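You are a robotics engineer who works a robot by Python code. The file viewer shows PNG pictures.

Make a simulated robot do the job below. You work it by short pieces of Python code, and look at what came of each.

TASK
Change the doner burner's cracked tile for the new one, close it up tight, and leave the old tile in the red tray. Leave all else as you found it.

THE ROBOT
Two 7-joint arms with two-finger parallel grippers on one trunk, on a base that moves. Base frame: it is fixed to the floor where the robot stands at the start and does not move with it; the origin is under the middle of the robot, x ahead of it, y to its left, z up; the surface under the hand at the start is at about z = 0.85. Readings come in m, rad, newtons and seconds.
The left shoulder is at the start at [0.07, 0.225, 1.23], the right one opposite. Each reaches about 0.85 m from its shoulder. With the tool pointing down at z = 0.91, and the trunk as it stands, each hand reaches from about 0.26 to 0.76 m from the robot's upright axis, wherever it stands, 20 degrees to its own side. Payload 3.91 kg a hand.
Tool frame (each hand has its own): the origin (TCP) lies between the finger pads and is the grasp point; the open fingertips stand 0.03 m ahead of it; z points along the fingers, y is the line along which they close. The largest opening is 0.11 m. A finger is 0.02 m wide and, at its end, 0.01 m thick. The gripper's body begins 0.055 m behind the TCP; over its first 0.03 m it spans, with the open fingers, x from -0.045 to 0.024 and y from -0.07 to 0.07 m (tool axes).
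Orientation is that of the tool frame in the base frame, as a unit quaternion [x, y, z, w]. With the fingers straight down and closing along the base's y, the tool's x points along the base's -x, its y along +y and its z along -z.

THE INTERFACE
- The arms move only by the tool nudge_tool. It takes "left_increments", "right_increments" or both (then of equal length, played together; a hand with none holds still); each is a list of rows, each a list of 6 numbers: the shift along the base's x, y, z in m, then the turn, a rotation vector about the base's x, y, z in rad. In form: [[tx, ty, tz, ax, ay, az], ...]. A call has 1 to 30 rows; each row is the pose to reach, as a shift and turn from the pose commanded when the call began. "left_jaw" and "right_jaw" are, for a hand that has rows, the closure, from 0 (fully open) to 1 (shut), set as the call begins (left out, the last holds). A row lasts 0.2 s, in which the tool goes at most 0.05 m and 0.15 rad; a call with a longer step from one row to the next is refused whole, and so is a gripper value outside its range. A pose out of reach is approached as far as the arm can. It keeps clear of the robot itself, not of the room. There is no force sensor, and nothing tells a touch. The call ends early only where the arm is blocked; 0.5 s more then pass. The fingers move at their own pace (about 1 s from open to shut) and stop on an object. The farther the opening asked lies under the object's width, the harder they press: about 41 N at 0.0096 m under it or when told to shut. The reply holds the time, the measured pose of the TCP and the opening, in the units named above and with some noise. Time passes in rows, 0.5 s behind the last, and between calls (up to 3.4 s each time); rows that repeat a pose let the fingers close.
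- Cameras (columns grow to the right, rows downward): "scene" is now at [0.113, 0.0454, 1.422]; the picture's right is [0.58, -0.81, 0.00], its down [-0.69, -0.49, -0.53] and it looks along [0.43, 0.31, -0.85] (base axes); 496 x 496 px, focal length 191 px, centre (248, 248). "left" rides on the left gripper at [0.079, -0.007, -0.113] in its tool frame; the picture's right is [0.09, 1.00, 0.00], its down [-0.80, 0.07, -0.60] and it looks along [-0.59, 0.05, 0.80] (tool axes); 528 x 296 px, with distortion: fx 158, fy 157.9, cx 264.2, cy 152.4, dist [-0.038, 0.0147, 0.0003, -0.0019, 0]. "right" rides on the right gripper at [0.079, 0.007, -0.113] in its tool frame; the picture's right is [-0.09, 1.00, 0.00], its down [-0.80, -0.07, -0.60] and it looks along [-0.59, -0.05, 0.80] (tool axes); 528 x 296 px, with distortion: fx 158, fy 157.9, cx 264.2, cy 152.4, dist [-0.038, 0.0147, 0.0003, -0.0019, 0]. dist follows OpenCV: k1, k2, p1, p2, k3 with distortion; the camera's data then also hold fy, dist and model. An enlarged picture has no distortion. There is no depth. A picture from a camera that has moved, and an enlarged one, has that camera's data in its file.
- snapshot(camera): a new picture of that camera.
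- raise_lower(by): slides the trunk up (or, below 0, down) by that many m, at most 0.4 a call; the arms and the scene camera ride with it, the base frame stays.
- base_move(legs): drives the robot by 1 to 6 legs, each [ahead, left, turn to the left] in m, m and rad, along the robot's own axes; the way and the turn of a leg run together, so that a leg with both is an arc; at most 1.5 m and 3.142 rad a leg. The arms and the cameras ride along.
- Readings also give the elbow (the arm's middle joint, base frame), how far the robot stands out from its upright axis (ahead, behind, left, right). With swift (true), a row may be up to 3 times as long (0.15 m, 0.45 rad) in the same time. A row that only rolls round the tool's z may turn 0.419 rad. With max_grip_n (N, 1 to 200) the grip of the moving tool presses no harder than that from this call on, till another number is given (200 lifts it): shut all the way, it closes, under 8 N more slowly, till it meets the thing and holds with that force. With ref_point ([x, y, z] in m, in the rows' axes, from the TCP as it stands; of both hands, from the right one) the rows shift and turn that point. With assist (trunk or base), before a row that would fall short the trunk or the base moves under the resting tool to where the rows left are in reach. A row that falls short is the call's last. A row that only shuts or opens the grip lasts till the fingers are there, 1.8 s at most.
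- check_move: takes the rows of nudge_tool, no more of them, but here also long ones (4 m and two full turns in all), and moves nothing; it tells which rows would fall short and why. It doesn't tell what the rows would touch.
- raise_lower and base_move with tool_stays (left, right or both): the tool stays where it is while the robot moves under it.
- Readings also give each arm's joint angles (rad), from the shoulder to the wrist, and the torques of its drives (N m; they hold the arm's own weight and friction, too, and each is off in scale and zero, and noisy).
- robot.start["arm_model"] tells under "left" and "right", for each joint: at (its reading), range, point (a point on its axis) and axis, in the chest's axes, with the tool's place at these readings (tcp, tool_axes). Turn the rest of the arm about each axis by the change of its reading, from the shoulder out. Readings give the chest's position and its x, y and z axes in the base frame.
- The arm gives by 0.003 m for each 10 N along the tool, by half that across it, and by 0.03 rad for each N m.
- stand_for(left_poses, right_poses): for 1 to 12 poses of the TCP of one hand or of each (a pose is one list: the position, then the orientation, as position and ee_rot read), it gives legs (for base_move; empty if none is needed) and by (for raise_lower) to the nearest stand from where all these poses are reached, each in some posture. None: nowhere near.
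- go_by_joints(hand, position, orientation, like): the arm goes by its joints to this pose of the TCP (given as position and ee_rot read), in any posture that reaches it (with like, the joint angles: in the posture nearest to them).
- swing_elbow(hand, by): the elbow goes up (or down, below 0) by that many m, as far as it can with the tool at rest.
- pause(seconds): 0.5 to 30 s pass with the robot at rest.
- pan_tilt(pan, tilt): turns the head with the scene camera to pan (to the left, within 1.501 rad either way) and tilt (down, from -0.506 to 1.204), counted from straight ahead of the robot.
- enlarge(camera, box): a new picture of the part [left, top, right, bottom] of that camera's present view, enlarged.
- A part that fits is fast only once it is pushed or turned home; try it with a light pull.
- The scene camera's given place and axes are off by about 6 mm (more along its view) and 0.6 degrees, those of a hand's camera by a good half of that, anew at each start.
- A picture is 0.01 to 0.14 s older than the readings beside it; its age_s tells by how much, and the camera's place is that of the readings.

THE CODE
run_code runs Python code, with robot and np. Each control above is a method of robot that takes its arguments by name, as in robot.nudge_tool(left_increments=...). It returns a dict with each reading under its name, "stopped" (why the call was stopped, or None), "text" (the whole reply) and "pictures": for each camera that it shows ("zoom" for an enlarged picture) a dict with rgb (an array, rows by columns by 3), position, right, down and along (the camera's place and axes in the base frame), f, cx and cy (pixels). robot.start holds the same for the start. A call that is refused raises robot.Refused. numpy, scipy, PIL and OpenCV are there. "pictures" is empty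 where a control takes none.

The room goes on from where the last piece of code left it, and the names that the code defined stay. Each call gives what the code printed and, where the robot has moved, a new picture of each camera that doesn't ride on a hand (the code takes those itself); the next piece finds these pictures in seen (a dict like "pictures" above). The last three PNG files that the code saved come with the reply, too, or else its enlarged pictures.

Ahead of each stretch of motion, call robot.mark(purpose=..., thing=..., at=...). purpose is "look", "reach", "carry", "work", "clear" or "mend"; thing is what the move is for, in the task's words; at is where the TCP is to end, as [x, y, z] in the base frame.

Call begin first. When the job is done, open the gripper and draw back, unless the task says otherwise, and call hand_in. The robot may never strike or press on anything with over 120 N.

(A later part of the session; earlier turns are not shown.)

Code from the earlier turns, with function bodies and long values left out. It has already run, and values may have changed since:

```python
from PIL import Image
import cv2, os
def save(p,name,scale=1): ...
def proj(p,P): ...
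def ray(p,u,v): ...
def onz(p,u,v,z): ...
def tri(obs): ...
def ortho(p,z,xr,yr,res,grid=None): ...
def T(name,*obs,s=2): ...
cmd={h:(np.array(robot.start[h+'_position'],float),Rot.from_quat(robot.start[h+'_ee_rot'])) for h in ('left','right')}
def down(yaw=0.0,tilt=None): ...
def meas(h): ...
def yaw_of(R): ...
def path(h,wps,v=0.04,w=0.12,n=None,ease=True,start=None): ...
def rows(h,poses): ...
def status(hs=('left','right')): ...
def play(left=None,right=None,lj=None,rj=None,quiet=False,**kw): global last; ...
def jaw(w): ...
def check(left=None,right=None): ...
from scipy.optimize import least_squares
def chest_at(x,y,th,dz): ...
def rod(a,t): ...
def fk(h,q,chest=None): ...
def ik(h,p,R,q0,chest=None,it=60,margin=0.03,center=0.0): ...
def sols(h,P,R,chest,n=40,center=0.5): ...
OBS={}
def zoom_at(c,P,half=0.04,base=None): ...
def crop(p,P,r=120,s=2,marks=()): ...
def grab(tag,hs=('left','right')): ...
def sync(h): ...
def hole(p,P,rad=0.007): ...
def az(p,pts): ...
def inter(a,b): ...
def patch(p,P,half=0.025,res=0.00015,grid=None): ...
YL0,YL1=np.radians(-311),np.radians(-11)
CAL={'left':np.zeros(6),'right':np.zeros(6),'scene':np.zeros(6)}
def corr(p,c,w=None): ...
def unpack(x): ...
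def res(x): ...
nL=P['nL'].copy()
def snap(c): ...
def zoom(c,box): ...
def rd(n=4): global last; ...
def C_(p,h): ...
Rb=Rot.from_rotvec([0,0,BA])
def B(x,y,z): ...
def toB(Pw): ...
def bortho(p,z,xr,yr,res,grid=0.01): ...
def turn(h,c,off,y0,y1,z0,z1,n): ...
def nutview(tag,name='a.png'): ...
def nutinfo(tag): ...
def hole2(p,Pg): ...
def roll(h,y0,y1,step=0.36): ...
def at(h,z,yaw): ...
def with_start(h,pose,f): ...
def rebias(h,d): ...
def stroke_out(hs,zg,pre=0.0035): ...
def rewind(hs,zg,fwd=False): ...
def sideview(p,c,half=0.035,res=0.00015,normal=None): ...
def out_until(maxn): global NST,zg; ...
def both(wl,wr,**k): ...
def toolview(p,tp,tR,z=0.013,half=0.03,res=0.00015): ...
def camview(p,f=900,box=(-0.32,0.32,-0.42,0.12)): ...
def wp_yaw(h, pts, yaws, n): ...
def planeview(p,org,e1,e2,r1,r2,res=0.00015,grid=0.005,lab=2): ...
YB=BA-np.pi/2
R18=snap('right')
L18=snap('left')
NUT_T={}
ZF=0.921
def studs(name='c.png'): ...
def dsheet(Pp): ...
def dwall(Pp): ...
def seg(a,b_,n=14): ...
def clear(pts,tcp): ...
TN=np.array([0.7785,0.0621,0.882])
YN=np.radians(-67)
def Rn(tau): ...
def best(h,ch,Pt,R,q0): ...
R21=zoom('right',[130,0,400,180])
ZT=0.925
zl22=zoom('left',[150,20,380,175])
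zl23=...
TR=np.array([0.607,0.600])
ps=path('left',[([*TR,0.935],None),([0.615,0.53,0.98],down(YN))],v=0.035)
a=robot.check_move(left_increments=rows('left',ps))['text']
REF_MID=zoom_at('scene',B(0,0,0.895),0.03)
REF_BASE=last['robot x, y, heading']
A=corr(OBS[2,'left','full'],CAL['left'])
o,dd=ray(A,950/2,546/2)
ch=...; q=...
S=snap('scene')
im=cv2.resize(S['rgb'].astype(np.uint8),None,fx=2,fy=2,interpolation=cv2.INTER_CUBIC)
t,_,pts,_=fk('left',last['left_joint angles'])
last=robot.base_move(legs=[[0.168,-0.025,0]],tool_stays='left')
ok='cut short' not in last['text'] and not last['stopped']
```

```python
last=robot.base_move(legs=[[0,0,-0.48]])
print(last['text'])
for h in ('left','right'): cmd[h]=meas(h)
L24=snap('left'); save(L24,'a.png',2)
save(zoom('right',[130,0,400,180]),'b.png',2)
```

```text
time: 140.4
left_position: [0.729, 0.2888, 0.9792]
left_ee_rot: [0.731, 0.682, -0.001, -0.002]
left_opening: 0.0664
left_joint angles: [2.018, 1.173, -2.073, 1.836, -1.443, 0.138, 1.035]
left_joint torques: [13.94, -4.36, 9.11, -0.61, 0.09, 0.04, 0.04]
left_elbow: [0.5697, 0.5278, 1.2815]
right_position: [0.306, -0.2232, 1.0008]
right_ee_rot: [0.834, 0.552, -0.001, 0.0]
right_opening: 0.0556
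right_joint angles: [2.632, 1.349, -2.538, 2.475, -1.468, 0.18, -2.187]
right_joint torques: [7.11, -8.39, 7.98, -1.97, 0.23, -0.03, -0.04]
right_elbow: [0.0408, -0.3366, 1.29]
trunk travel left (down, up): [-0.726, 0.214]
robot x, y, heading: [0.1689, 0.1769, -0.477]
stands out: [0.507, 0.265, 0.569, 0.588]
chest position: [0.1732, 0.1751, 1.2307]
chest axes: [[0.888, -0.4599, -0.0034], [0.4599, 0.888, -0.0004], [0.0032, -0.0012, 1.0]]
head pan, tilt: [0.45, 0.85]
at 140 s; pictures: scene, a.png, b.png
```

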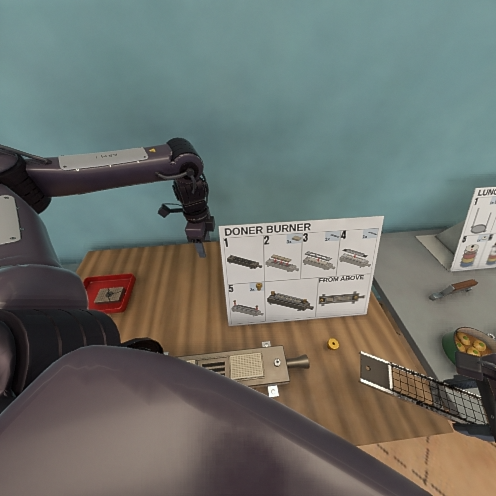

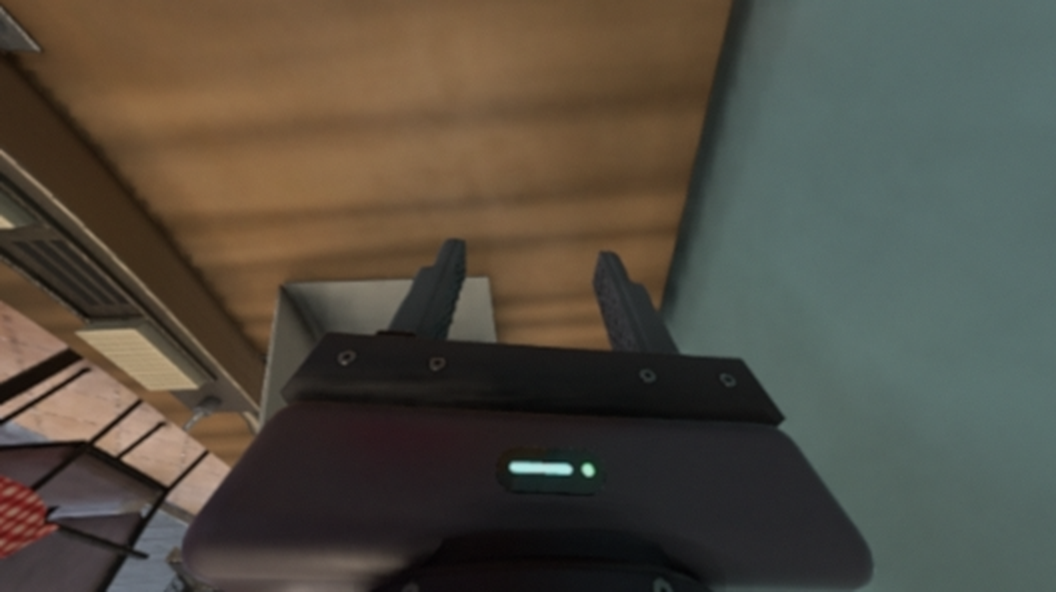

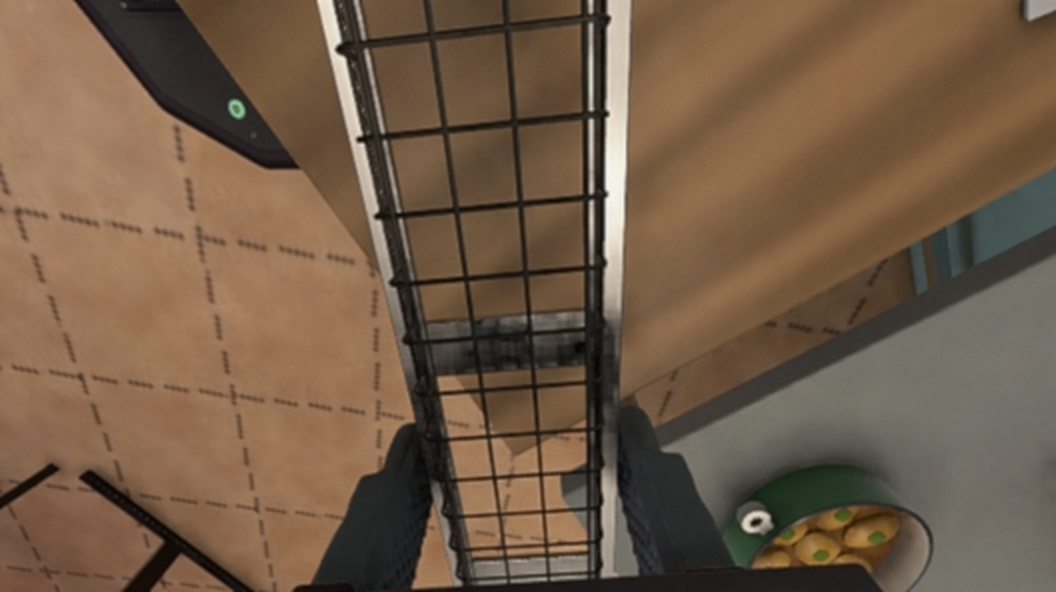

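```python
print('easel corner',onz(L24,488.5/2,277/2,0.85),onz(L24,281/2,285/2,0.851),'table edge',onz(L24,676/2,240/2,0.849),onz(L24,731/2,0,0.849))
TAU=0.0
w1=[([0.760,0.21,0.972],down(YN-0.15)),([0.774,0.085,0.955],Rn(TAU))]
ps=path('left',w1,v=0.03)
full=ps+[(np.array([0.7785,0.062,z]),Rn(TAU)) for z in (0.92,0.885)]
a=robot.check_move(left_increments=rows('left',full))['text']; print(a)
qq=np.array(last['left_joint angles'])
for Pt,R in full:
    qq,e,pts=ik('left',Pt,R,qq); print('  ',Pt,round(e,4),np.round(qq,2),np.round(clear(pts,np.array(Pt)),3))
```

```text
easel corner [0.6944 0.2202 0.85  ] [0.5016 0.2085 0.851 ] table edge [0.8541 0.2597 0.849 ] [0.8425 0.4079 0.849 ]
every row is in reach
   [0.7346 0.2778 0.9784] 0.0 [ 1.99  1.13 -2.07  1.79 -1.42  0.15  1.09] [0.155 0.1   0.131]
   [0.7451 0.2556 0.9765] 0.0 [ 1.96  1.04 -2.06  1.73 -1.4   0.17  1.2 ] [0.151 0.098 0.122]
   [0.755  0.2297 0.974 ] 0.0 [ 1.93  0.95 -2.04  1.66 -1.38  0.19  1.33] [0.15  0.1   0.114]
   [0.7612 0.2033 0.9713] 0.0 [ 1.89  0.87 -2.02  1.59 -1.36  0.2   1.44] [0.147 0.104 0.11 ]
   [0.7658 0.1765 0.9681] 0.0 [ 1.86  0.78 -2.01  1.53 -1.35  0.22  1.49] [0.145 0.106 0.108]
   [0.7697 0.1493 0.9646] 0.0 [ 1.84  0.7  -2.    1.45 -1.34  0.23  1.54] [0.143 0.108 0.106]
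   [0.7725 0.1216 0.9606] 0.0 [ 1.81  0.61 -1.99  1.37 -1.33  0.25  1.59] [0.139 0.109 0.105]
   [0.7738 0.0973 0.9569] 0.0 [ 1.78  0.53 -1.98  1.3  -1.33  0.26  1.63] [0.136 0.109 0.105]
   [0.774 0.085 0.955] 0.0 [ 1.77  0.49 -1.98  1.26 -1.33  0.27  1.64] [0.133 0.108 0.106]
   [0.7785 0.062  0.92  ] 0.0001 [ 1.7   0.39 -2.    1.13 -1.27  0.27  1.63] [0.108 0.106 0.103]
   [0.7785 0.062  0.885 ] 0.0 [ 1.63  0.37 -2.02  1.09 -1.21  0.24  1.63] [0.085 0.099 0.103]
at 140 s; pictures: scene
```

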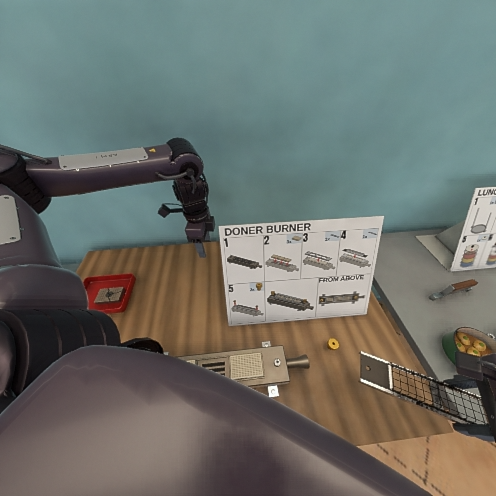

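```python
play(left=ps,lj=jaw(0.07))
t,_,pts,_=fk('left',last['left_joint angles']); print(np.round(clear(pts,t),3),last['trunk travel left (down, up)'])
L25=snap('left'); save(L25,'a.png',2)
zn=zoom_at('left',[0.7785,0.062,0.865],0.05,L25)
Image.fromarray(ortho(zn,0.865,(0.72,0.84),(0.0,0.125),0.00015,0.01)).save('b.png')
```

```text
left pos [0.7731 0.083  0.9553] err mm [-0.9 -2.   0.3] rot err [ 0.004 -0.001 -0.003] yaw -1.172 open 0.0701 
   q [1.824, 0.476, -2.054, 1.293, -1.281, 0.311, 1.684] tq [21.14, -0.93, 7.75, -2.12, 0.07, 0.1, 0.07]
[0.131 0.104 0.111] [-0.726, 0.214]
at 143 s; pictures: scene, a.png, b.png
```

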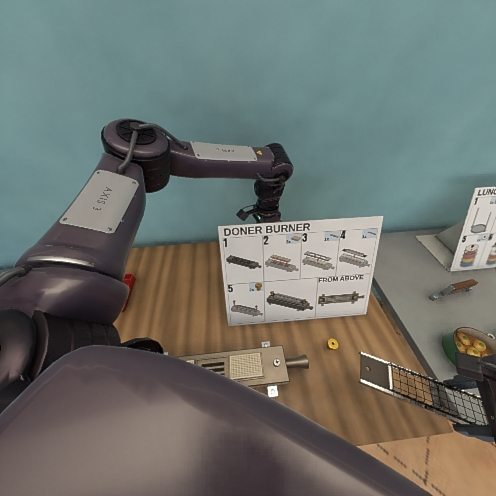

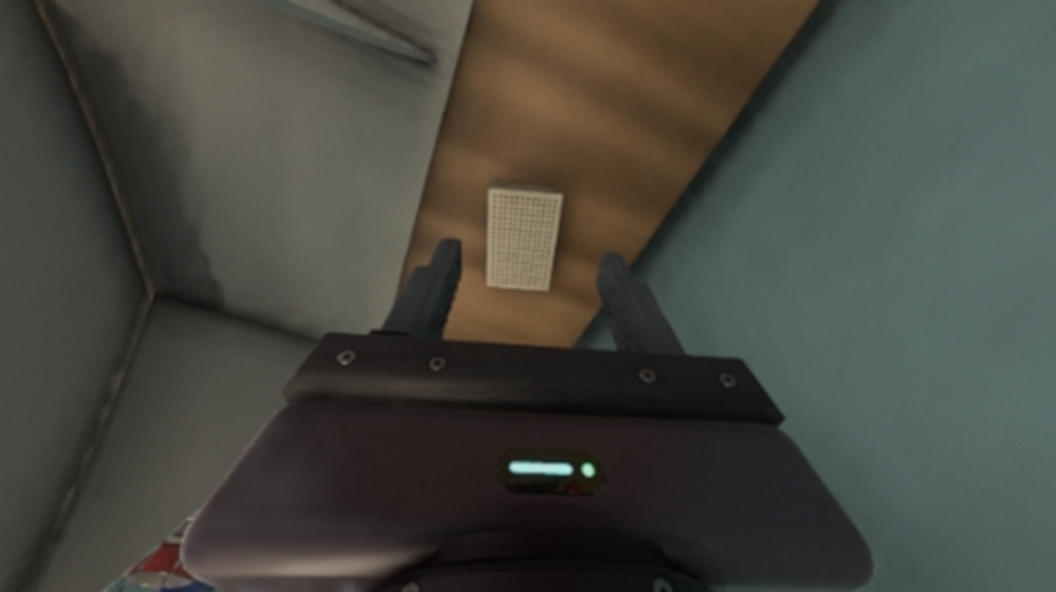

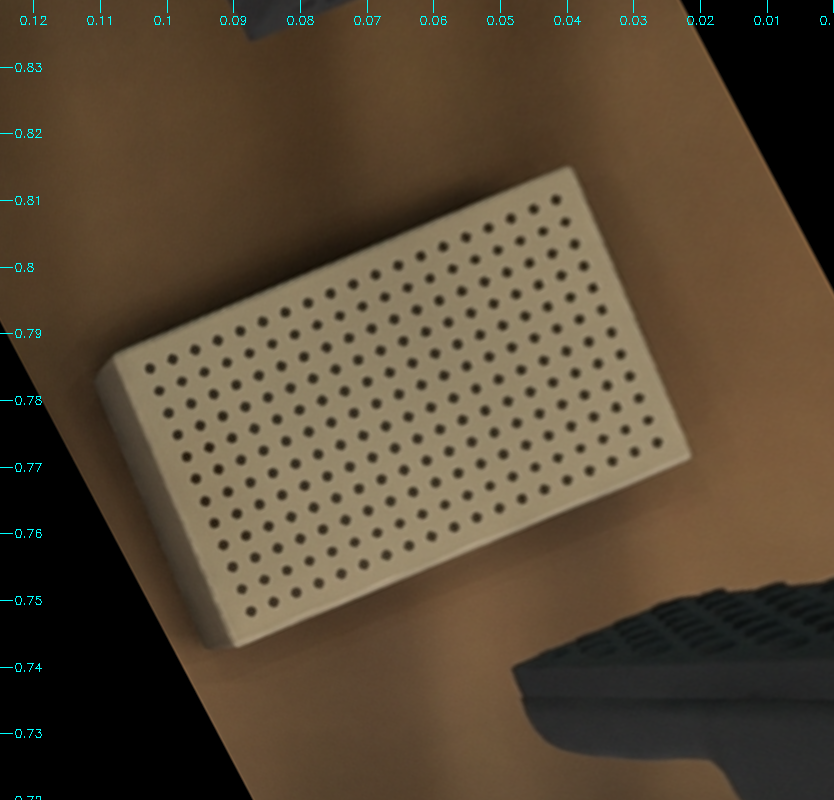

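```python
YN=np.radians(-67.4); TN=np.array([0.7792,0.0645,0.8855])
rebias('left',[-0.0005,-0.001,0])
ps=path('left',[([TN[0],TN[1],0.925],down(YN)),(TN,None)],v=0.016)
a=robot.check_move(left_increments=rows('left',ps))['text']; print(a)
play(left=ps,lj=jaw(0.064))
t,_,pts,_=fk('left',last['left_joint angles']); print(np.round(clear(pts,t),3))
play(left=[cmd['left']],lj=1,max_grip_n=25)
zl26=zoom('left',[150,20,380,175]); save(zl26,'a.png',2)
Image.fromarray(np.hstack([camview(zl23,900,(-0.25,0.25,-0.45,0.15)),camview(zl26,900,(-0.25,0.25,-0.45,0.15))])).save('b.png')
```

```text
every row is in reach
left pos [0.7808 0.0647 0.8861] err mm [1.6 0.2 0.6] rot err [ 0.005 -0.003  0.001] yaw -1.175 open 0.064 
   q [1.677, 0.377, -2.096, 1.14, -1.162, 0.281, 1.67] tq [22.13, 0.2, 7.16, -1.82, 0.08, -0.03, 0.11]
[0.087 0.095 0.105]
left pos [0.7817 0.0643 0.8852] err mm [ 2.5 -0.2 -0.3] rot err [ 0.006 -0.002 -0.   ] yaw -1.177 open 0.0472 
   q [1.676, 0.374, -2.096, 1.134, -1.164, 0.283, 1.669] tq [23.14, 0.26, 7.16, -1.94, 0.08, 0.01, 0.1]
at 146 s; pictures: scene, a.png, b.png
```

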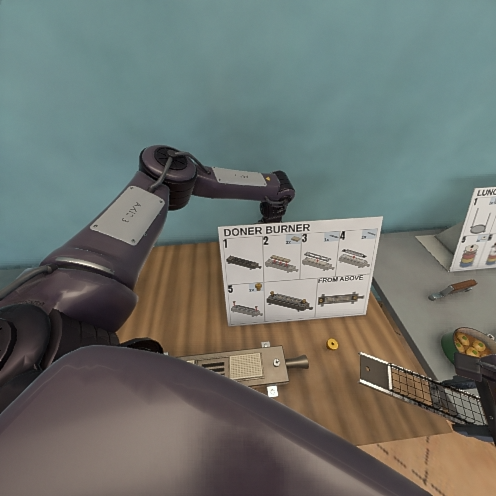

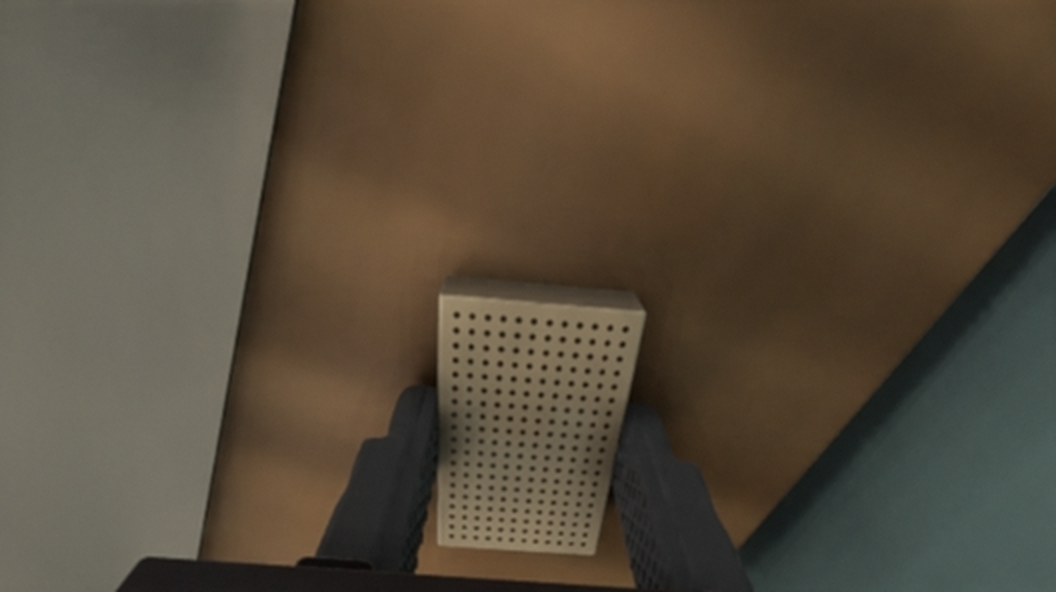

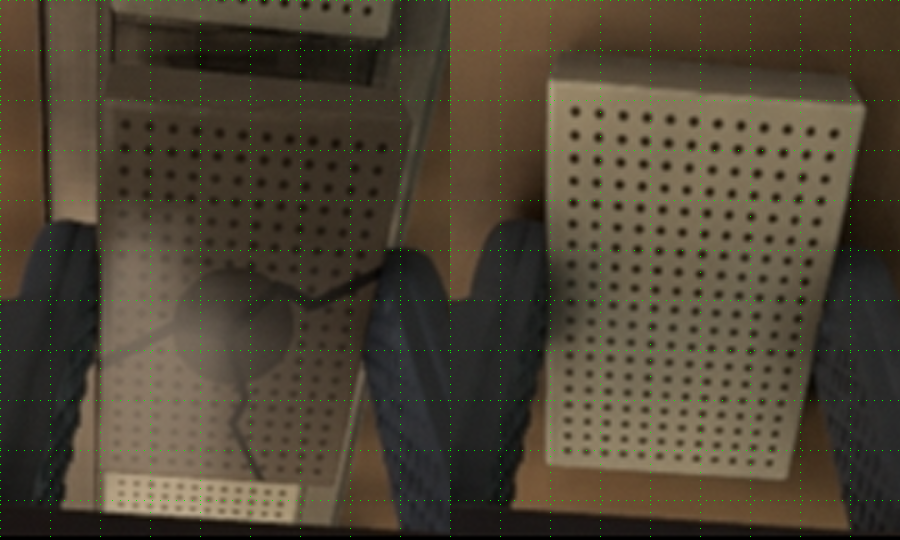

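```python
robot.mark(purpose='carry',thing="new tile",at=[float(x) for x in B(0,0.001,ZT)])
ps=path('left',[([TN[0],TN[1]+0.002,0.925],None),([0.774,0.10,0.96],None),([0.760,0.21,0.975],down(YN-0.15)),([0.729,0.30,0.985],down(np.radians(-98)))],v=0.035)
a=robot.check_move(left_increments=rows('left',ps))['text']; print(a)
assert 'every row' in a
assert play(left=ps)
assert 0.04<last['left_opening']<0.05
bx,by,th=last['robot x, y, heading']; dth=-th
dw=np.array([0.0014-bx,0.2042-by]); dl=rod([0,0,1],-th)[:2,:2]@dw
Mx=np.array([[np.sin(dth)/dth,-(1-np.cos(dth))/dth],[(1-np.cos(dth))/dth,np.sin(dth)/dth]]); al=np.linalg.solve(Mx,dl); print(al,dth)
last=robot.base_move(legs=[[float(al[0]),float(al[1]),float(dth)]])
print(last['text'])
for h in ('left','right'): cmd[h]=meas(h)
NEW_OPEN=studs('a.png'); zl27=zoom('left',[150,20,380,175]); save(zl27,'b.png',2); save(zoom('right',[130,0,400,180]),'c.png',2)
```

```text
every row is in reach
left pos [0.7306 0.3012 0.9854] err mm [1.6 1.2 0.4] rot err [-0.003 -0.003 -0.   ] yaw -1.711 open 0.0472 
   q [2.164, 1.183, -2.231, 1.852, -1.41, 0.175, 0.949] tq [13.75, -5.72, 9.1, -1.3, -0.02, 0.04, 0.13]
[-0.1708 -0.0132] 0.477
time: 151.9
left_position: [0.4396, 0.5734, 0.9874]
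left_ee_rot: [0.576, 0.817, 0.002, 0.0]
left_opening: 0.0472
left_joint angles: [2.164, 1.18, -2.231, 1.854, -1.412, 0.171, 0.953]
left_joint torques: [13.1, -7.07, 8.96, -1.32, 0.11, 0.11, 0.03]
left_elbow: [0.1828, 0.7016, 1.2923]
right_position: [0.3069, -0.0875, 0.9995]
right_ee_rot: [0.679, 0.734, 0.0, 0.002]
right_opening: 0.0556
right_joint angles: [2.634, 1.351, -2.538, 2.477, -1.47, 0.18, -2.185]
right_joint torques: [6.8, -8.3, 7.54, -2.15, 0.28, -0.02, -0.11]
right_elbow: [0.1273, -0.313, 1.2884]
trunk travel left (down, up): [-0.726, 0.214]
robot x, y, heading: [0.0048, 0.204, 0.003]
stands out: [0.501, 0.265, 0.572, 0.588]
chest position: [0.0046, 0.2034, 1.2308]
chest axes: [[1.0, 0.0037, -0.0023], [-0.0037, 1.0, -0.0001], [0.0023, 0.0001, 1.0]]
head pan, tilt: [0.45, 0.85]
at 152 s; pictures: scene, a.png, b.png, c.png
```

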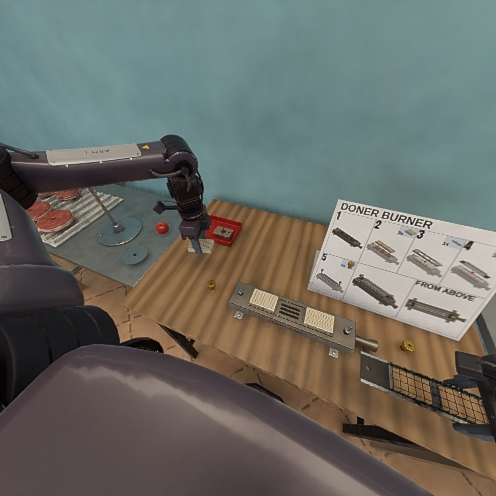

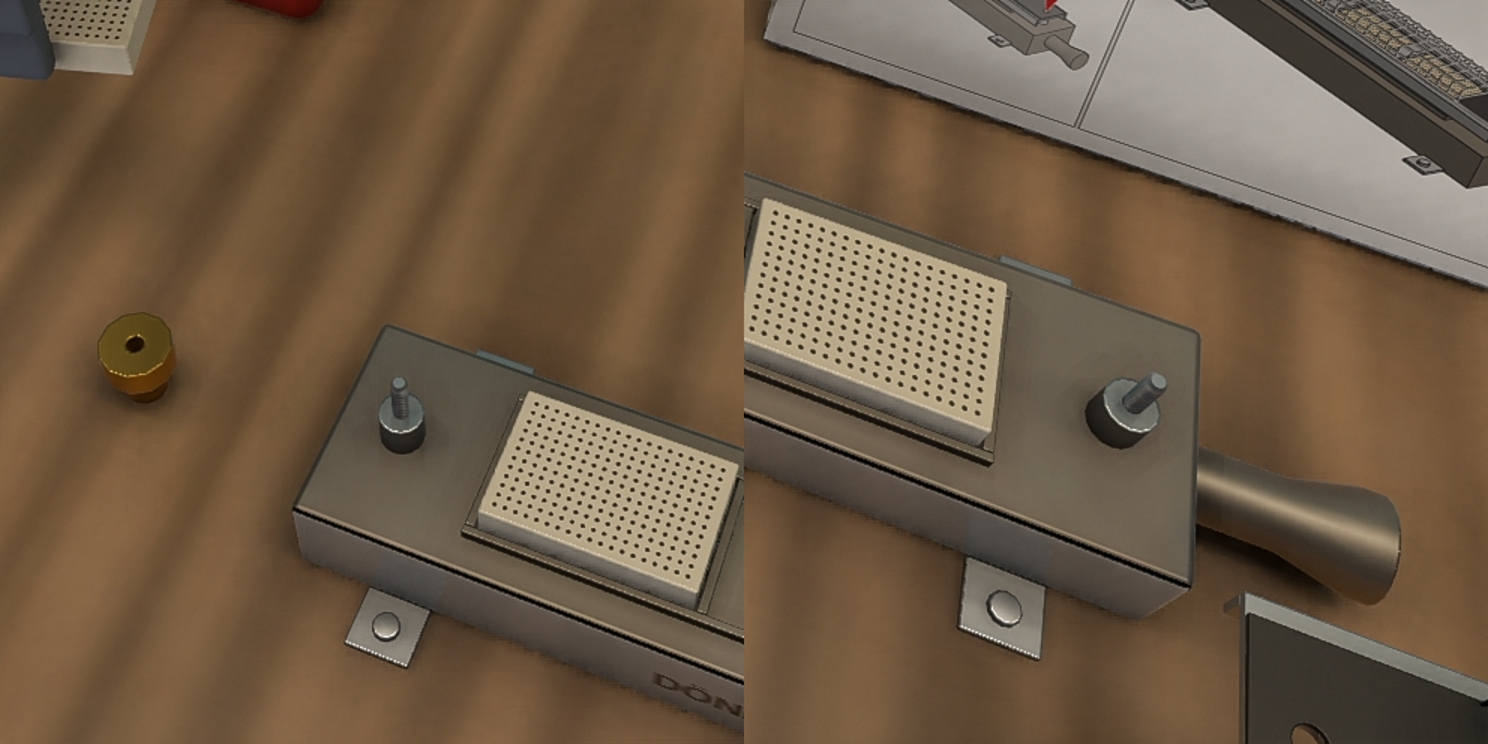

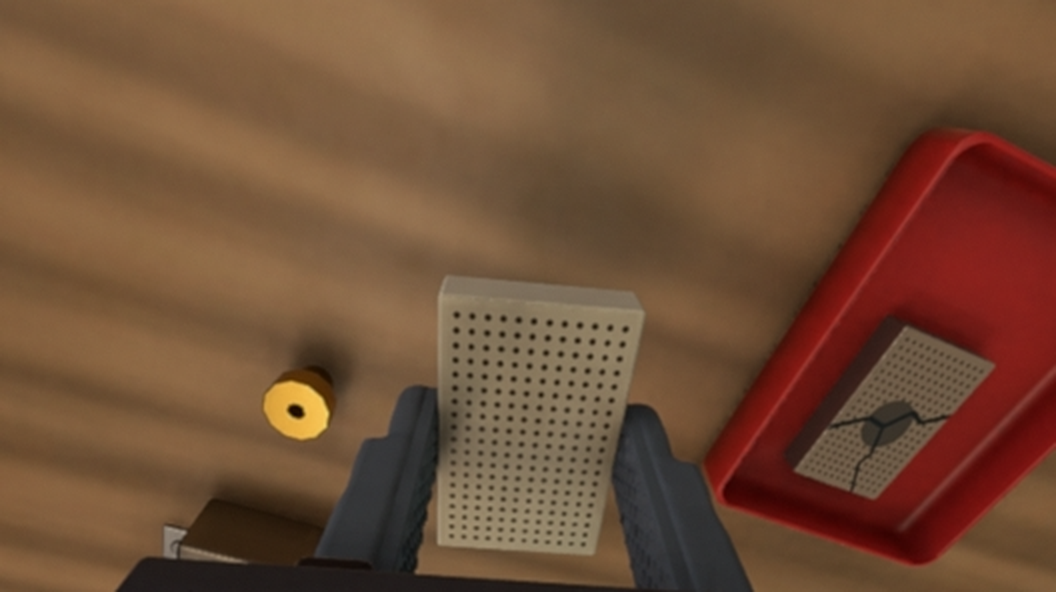

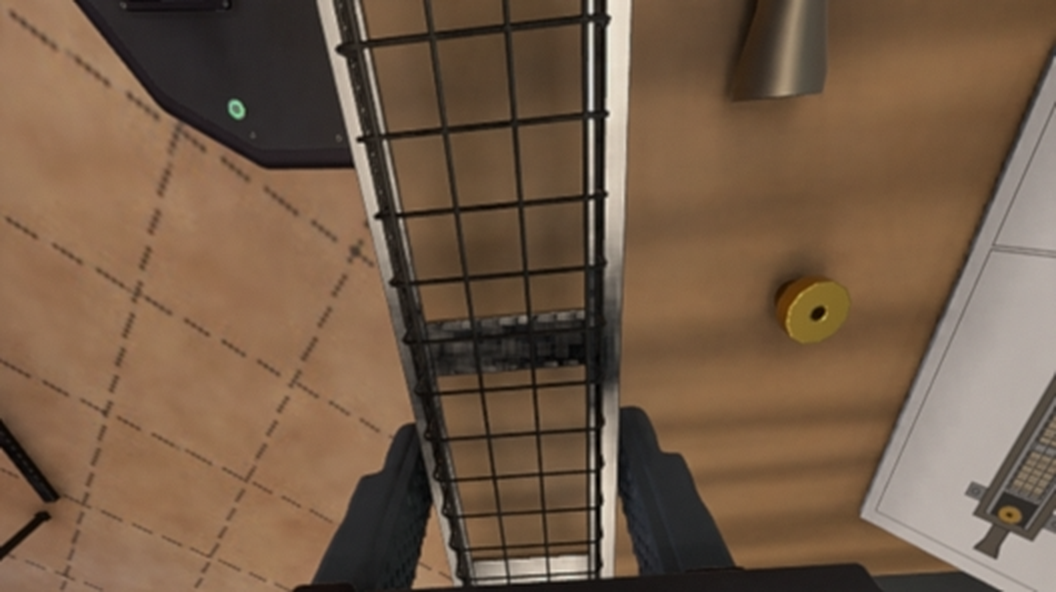

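```python
cmd['left']=(cmd['left'][0],down(yaw_of(cmd['left'][1])))
ps=path('left',[([0.40,0.40,0.99],down(YB+0.08)),(B(0,0.015,0.968),down(YB)),(B(0.0003,-0.001,0.945),None)],v=0.04)
a=robot.check_move(left_increments=rows('left',ps))['text']; print(a)
assert 'every row' in a
play(left=ps)
def dots(p,z,yr,xr=(-0.0225,0.0225),res=0.0001):
    im=bortho(p,z,xr,yr,res,grid=None); g=im.astype(np.float32).mean(2)
    bg=cv2.GaussianBlur(cv2.morphologyEx(g,cv2.MORPH_CLOSE,np.ones((27,27))),(0,0),3); r=(bg-cv2.GaussianBlur(g,(0,0),2))/(bg+1)
    n,lab,st,cen=cv2.connectedComponentsWithStats((r>0.16).astype(np.uint8))
    k=[i for i in range(1,n) if 60<st[i,4]<600 and max(st[i,2],st[i,3])<32]
    return np.stack([xr[1]-(cen[k,1]+0.5)*res,yr[1]-(cen[k,0]+0.5)*res],1)
def lattice(D,c0):
    x=np.array([c0[0],c0[1],0,0.00357,0.003667]); 
    for it in range(8):
        Rr=np.array([[np.cos(x[2]),-np.sin(x[2])],[np.sin(x[2]),np.cos(x[2])]]); l=(D-x[:2])@Rr
        ij=np.stack([np.round(l[:,0]/x[3]-0.5)+0.5,np.round(l[:,1]/x[4])],1); okk=(np.abs(ij[:,0])<6)&(np.abs(ij[:,1])<9.5)
        def f(x):
            Rr=np.array([[np.cos(x[2]),-np.sin(x[2])],[np.sin(x[2]),np.cos(x[2])]]); return (((ij*x[3:])@Rr.T+x[:2]-D)[okk]).ravel()*1000
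        r=least_squares(f,x,loss='soft_l1',f_scale=0.2,x_scale=[1e-3,1e-3,1e-2,1e-4,1e-4]); x=r.x
    return 'ctr mm %.2f %.2f ang %.4f pitch %.3f %.3f n %d i %s j %s rms %.2f'%(x[0]*1e3,x[1]*1e3,x[2],x[3]*1e3,x[4]*1e3,okk.sum(),(ij[okk,0].min(),ij[okk,0].max()),(ij[okk,1].min(),ij[okk,1].max()),np.sqrt(np.mean(r.fun**2)))
zl28=zoom('left',[150,20,380,175]); save(zl28,'a.png',2)
def held_z(p): return p['position'][2]-HZ
HZ=zl22['position'][2]-0.9045; print('HZ',HZ)
Image.fromarray(np.vstack([bortho(zl28,0.9045,(-0.03,0.03),(-0.05,0.11),0.00015),bortho(zl28,held_z(zl28),(-0.03,0.03),(-0.05,0.11),0.00015)])).save('b.png')
print('ref nb ',lattice(dots(zl22,0.9045,(0.044,0.1)),(0,0.080)))
print('ref old',lattice(dots(zl22,0.9045,(0.005,0.037)),(0,0.0005)))
print('now nb ',lattice(dots(zl28,0.9045,(0.044,0.1)),(0,0.080)))
print('now new',lattice(dots(zl28,held_z(zl28),(-0.037,0.037)),(0,0.0005)))
```

```text
every row is in reach
left pos [0.3874 0.2373 0.9442] err mm [ 1.1  0.3 -0.8] rot err [ 0.003 -0.006  0.002] yaw -1.499 open 0.0472 
   q [1.873, 0.319, -1.955, 1.976, -1.199, 0.148, 1.695] tq [17.05, 1.42, 7.97, -1.29, -0.02, 0.11, 0.03]
HZ 0.13511499336207244
ref nb  ctr mm 0.78 79.67 ang -0.0005 pitch 3.579 3.663 n 151 i (np.float64(-5.5), np.float64(5.5)) j (np.float64(-9.0), np.float64(3.0)) rms 0.02
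ref old ctr mm 1.48 -0.09 ang -0.0001 pitch 3.578 3.659 n 76 i (np.float64(-5.5), np.float64(5.5)) j (np.float64(2.0), np.float64(9.0)) rms 0.04
now nb  ctr mm 0.87 80.75 ang 0.0002 pitch 3.586 3.671 n 146 i (np.float64(-5.5), np.float64(5.5)) j (np.float64(-9.0), np.float64(3.0)) rms 0.02
now new ctr mm -0.52 -0.06 ang 0.0015 pitch 3.586 3.676 n 206 i (np.float64(-5.5), np.float64(5.5)) j (np.float64(-9.0), np.float64(9.0)) rms 0.09
at 155 s; pictures: scene, a.png, b.png
```

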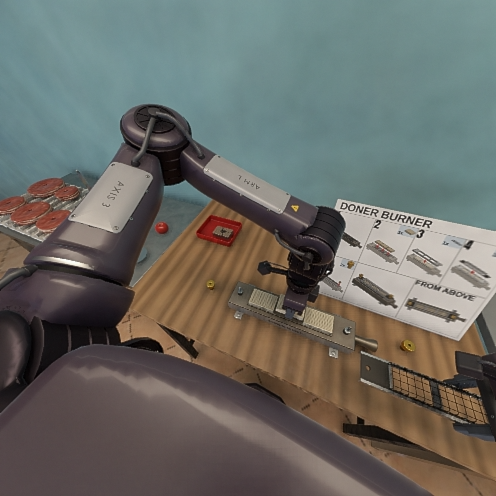

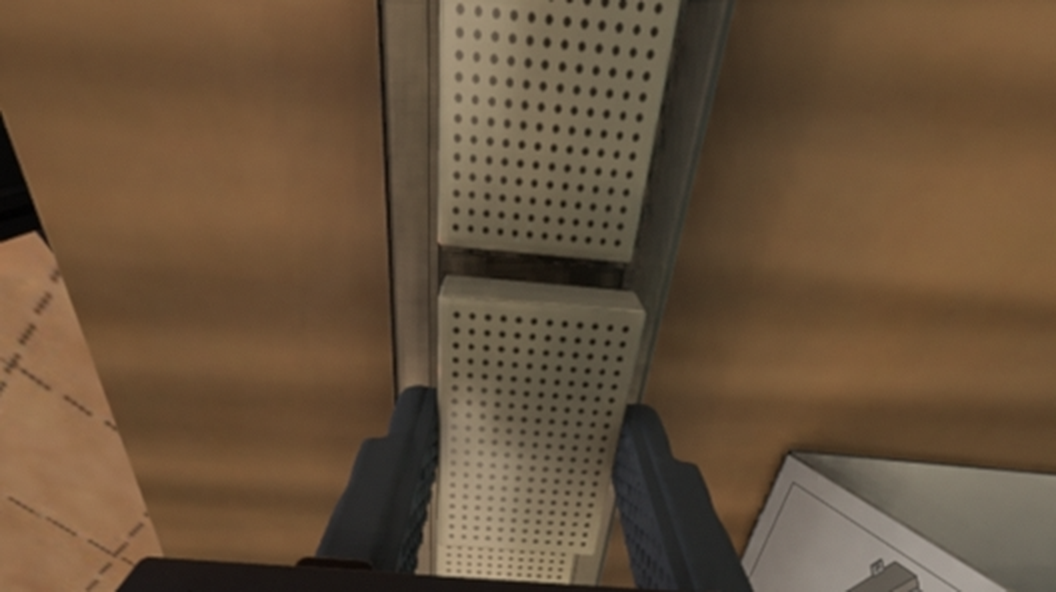

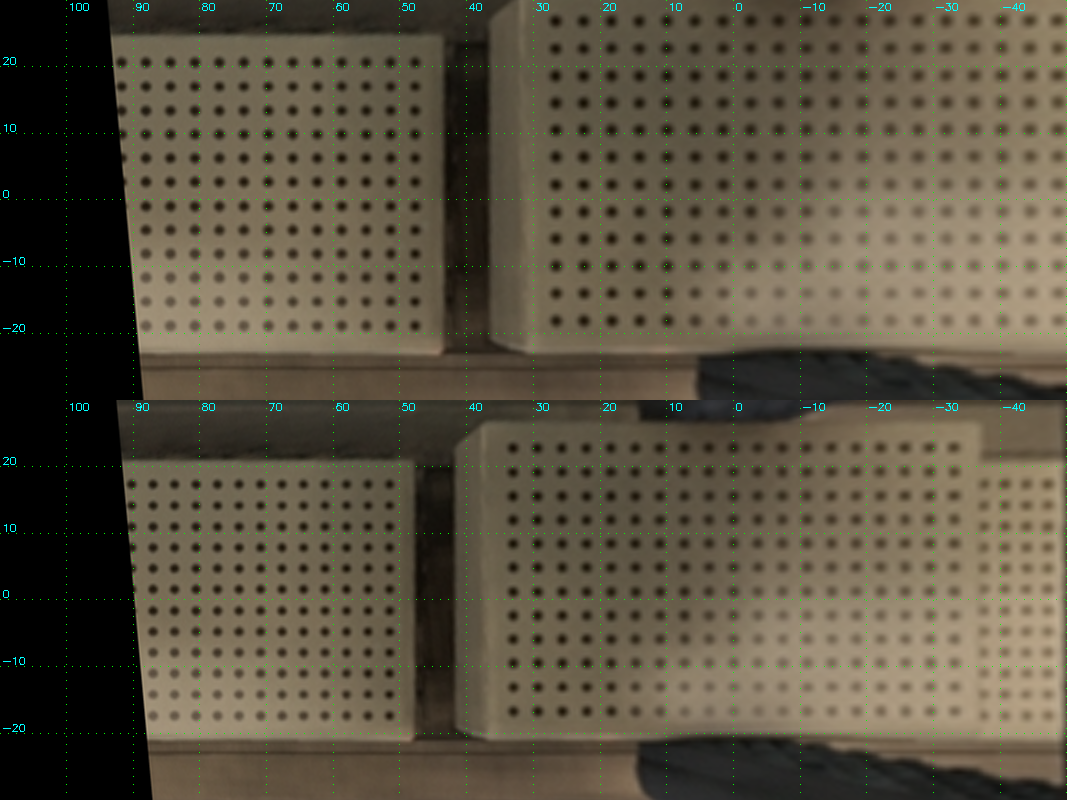

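```python
tp=cmd['left'][0]+Rb.apply([-0.0021,0.001,0]); tp[2]=0.935
play(left=path('left',[(tp,None)],v=0.005))
def tile_meas(name='b.png'):
    p=zoom('left',[150,20,380,175])
    Image.fromarray(np.vstack([bortho(p,0.9045,(-0.03,0.03),(-0.05,0.11),0.00015),bortho(p,held_z(p),(-0.03,0.03),(-0.05,0.11),0.00015)])).save(name)
    D=dots(p,0.9045,(0.044,0.1),(-0.025,0.025)); print('nb ',lattice(D,((D[:,0].max()+D[:,0].min())/2,D[:,1].min()+0.033)))
    D=dots(p,held_z(p),(-0.037,0.037),(-0.025,0.025)); E=D[D[:,1]>0.02]; print('new',lattice(D,((E[:,0].max()+E[:,0].min())/2,D[:,1].max()-0.033)))
    return p
zl29=tile_meas()
```

```text
left pos [0.3863 0.2374 0.9355] err mm [ 2.1 -0.5  0.5] rot err [ 0.003 -0.006  0.002] yaw -1.499 open 0.0472 
   q [1.854, 0.316, -1.967, 1.974, -1.189, 0.124, 1.695] tq [16.65, 0.53, 8.52, -0.83, 0.08, 0.03, 0.07]
nb  ctr mm -3.05 79.10 ang 0.0002 pitch 3.604 3.687 n 136 i (np.float64(-5.5), np.float64(5.5)) j (np.float64(-9.0), np.float64(3.0)) rms 0.16
new ctr mm -2.56 -0.77 ang 0.0019 pitch 3.583 3.670 n 208 i (np.float64(-5.5), np.float64(5.5)) j (np.float64(-9.0), np.float64(9.0)) rms 0.08
at 156 s; pictures: scene, b.png
```

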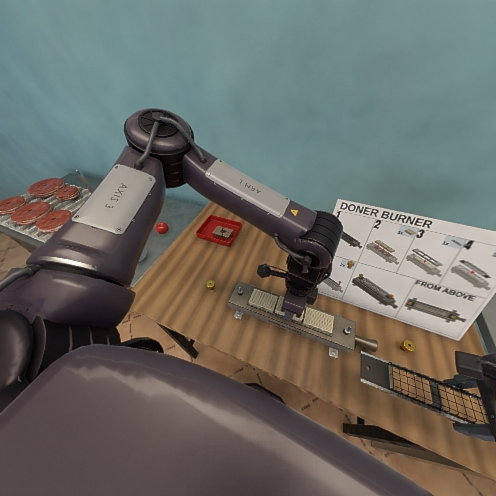

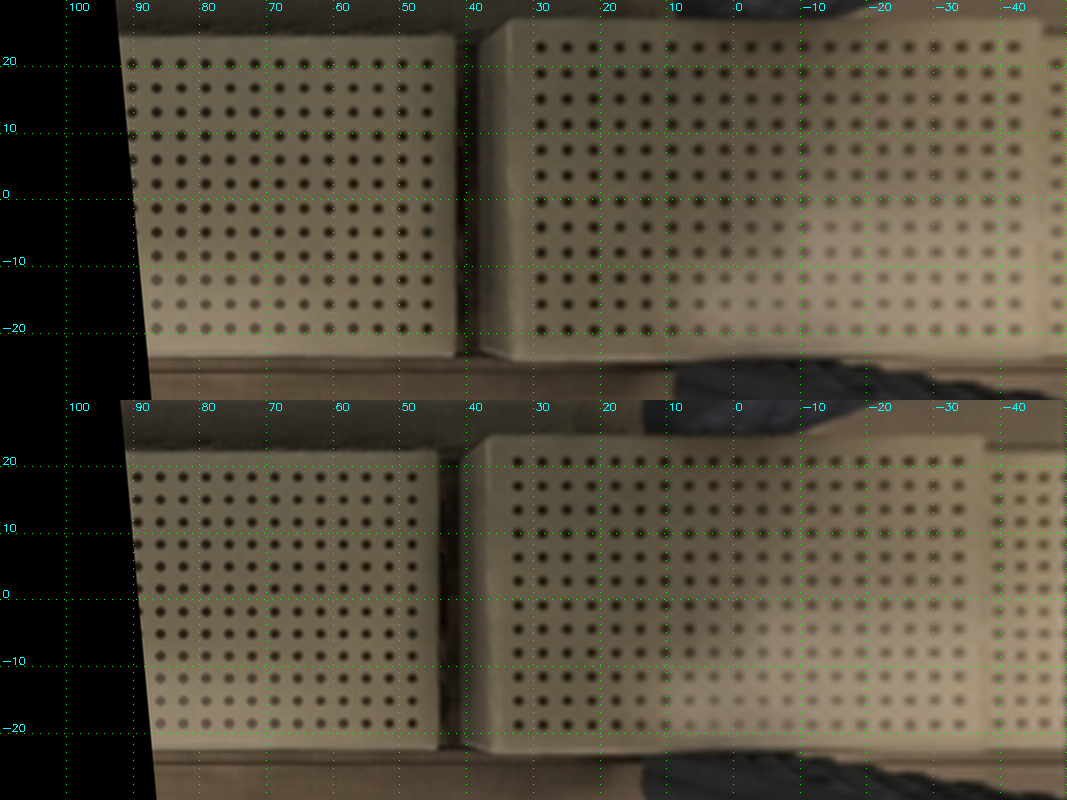

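```python
robot.mark(purpose='work',thing="new tile",at=[float(x) for x in B(0,0,0.9235)])
tp=cmd['left'][0]+Rb.apply([-0.0004,0,0]); tp[2]=0.9225
play(left=path('left',[(tp,None)],v=0.004))
zl30=tile_meas(); print('held top z',held_z(zl30))
save(zoom_at('scene',B(0,0,0.895),0.03),'a.png',2)
```

```text
left pos [0.3845 0.237  0.9261] err mm [ 0.7 -0.9  3.6] rot err [ 0.006 -0.005 -0.001] yaw -1.501 open 0.0472 
   q [1.843, 0.298, -1.997, 1.958, -1.164, 0.108, 1.695] tq [12.9, 0.36, 5.6, -1.14, 0.35, -0.19, 0.04]
nb  ctr mm 0.64 80.30 ang -0.0015 pitch 3.581 3.664 n 143 i (np.float64(-5.5), np.float64(5.5)) j (np.float64(-9.0), np.float64(2.0)) rms 0.02
new ctr mm 0.35 0.04 ang -0.0004 pitch 3.580 3.660 n 228 i (np.float64(-5.5), np.float64(5.5)) j (np.float64(-9.0), np.float64(9.0)) rms 0.03
held top z 0.9044859057905207
at 157 s; pictures: scene, b.png, a.png
```

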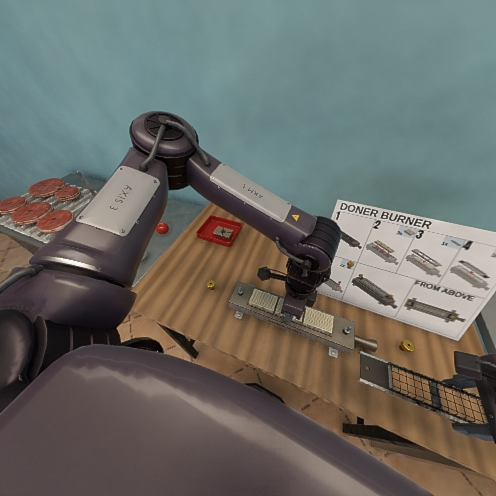

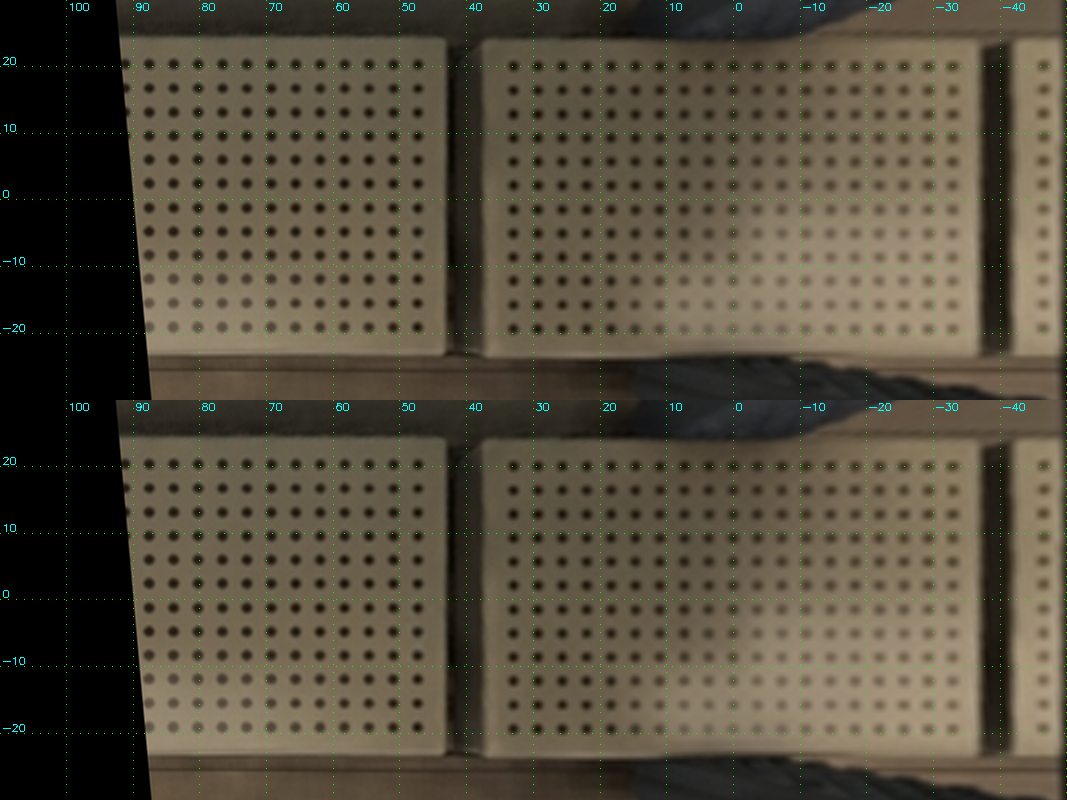

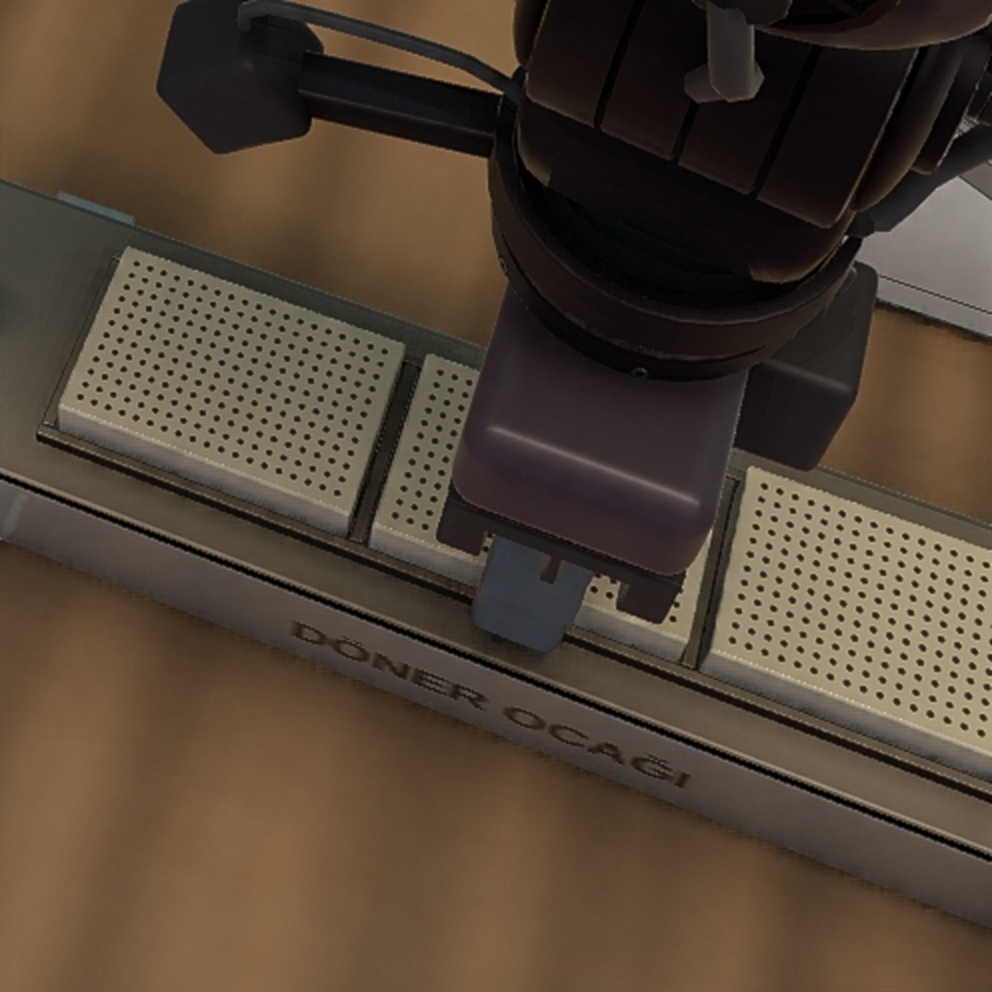

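```python
robot.mark(purpose='clear',thing="new tile",at=[0.367,0.502,0.97])
tp=cmd['left'][0].copy(); tp[2]=0.925
play(left=[(tp,cmd['left'][1])],quiet=True)
play(left=[cmd['left']],lj=jaw(0.062),quiet=True); print(last['left_opening'])
cmd['right']=(cmd['right'][0],down(yaw_of(cmd['right'][1])))
wl=[(tp+[0,0,0.04],None),([0.378,0.36,0.995],down(YB+0.5)),([NUT_T['left'][0],NUT_T['left'][1],0.97],down(YL1))]
wr=[(B(-0.015,-0.10,0.995),down(YB)),(B(0,0,0.975),None),(B(0,0,ZF+0.027),None)]
pl=path('left',wl,v=0.04,w=0.14); pr=[cmd['right']]*3+path('right',wr,v=0.028)
print(len(pl),len(pr),[round(pl[min(i,len(pl)-1)][0][1]-pr[i][0][1],2) for i in range(len(pr))])
pl=pl+[pl[-1]]*(len(pr)-len(pl))
a=robot.check_move(left_increments=rows('left',pl),right_increments=rows('right',pr))['text']; print(a)
assert 'every row' in a
robot.mark(purpose='carry',thing="burner's frame and mesh guard",at=[float(x) for x in B(0,0,ZF)])
play(pl,pr)
SS3=studs('a.png'); R30=zoom('right',[130,0,400,180]); save(R30,'b.png',2)
zl31=zoom_at('left',nL-[0,0,0.015],0.04); save(zl31,'c.png',2)
```

```text
0.0623
12 18 [np.float64(0.33), np.float64(0.33), np.float64(0.35), np.float64(0.38), np.float64(0.4), np.float64(0.41), np.float64(0.41), np.float64(0.41), np.float64(0.41), np.float64(0.4), np.float64(0.39), np.float64(0.38), np.float64(0.35), np.float64(0.32), np.float64(0.28), np.float64(0.27), np.float64(0.26), np.float64(0.26)]
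every row is in reach
left pos [0.369  0.5021 0.9682] err mm [ 1.8 -0.  -1.8] rot err [ 0.     0.002 -0.   ] yaw -0.192 open 0.0623 
   q [2.107, 1.241, -2.157, 2.217, -1.412, 0.086, 2.309] tq [10.25, -4.91, 7.92, -0.5, 0.05, 0.1, 0.08]
right pos [0.3844 0.2342 0.9488] err mm [-1.6 -3.8  0.8] rot err [ 0.    -0.006 -0.001] yaw -1.501 open 0.0556 
   q [1.958, 0.079, -2.009, 1.854, -1.08, 0.257, -1.454] tq [15.01, 2.91, 8.41, -2.62, 0.25, -0.07, -0.1]
at 164 s; pictures: scene, a.png, b.png, c.png
```

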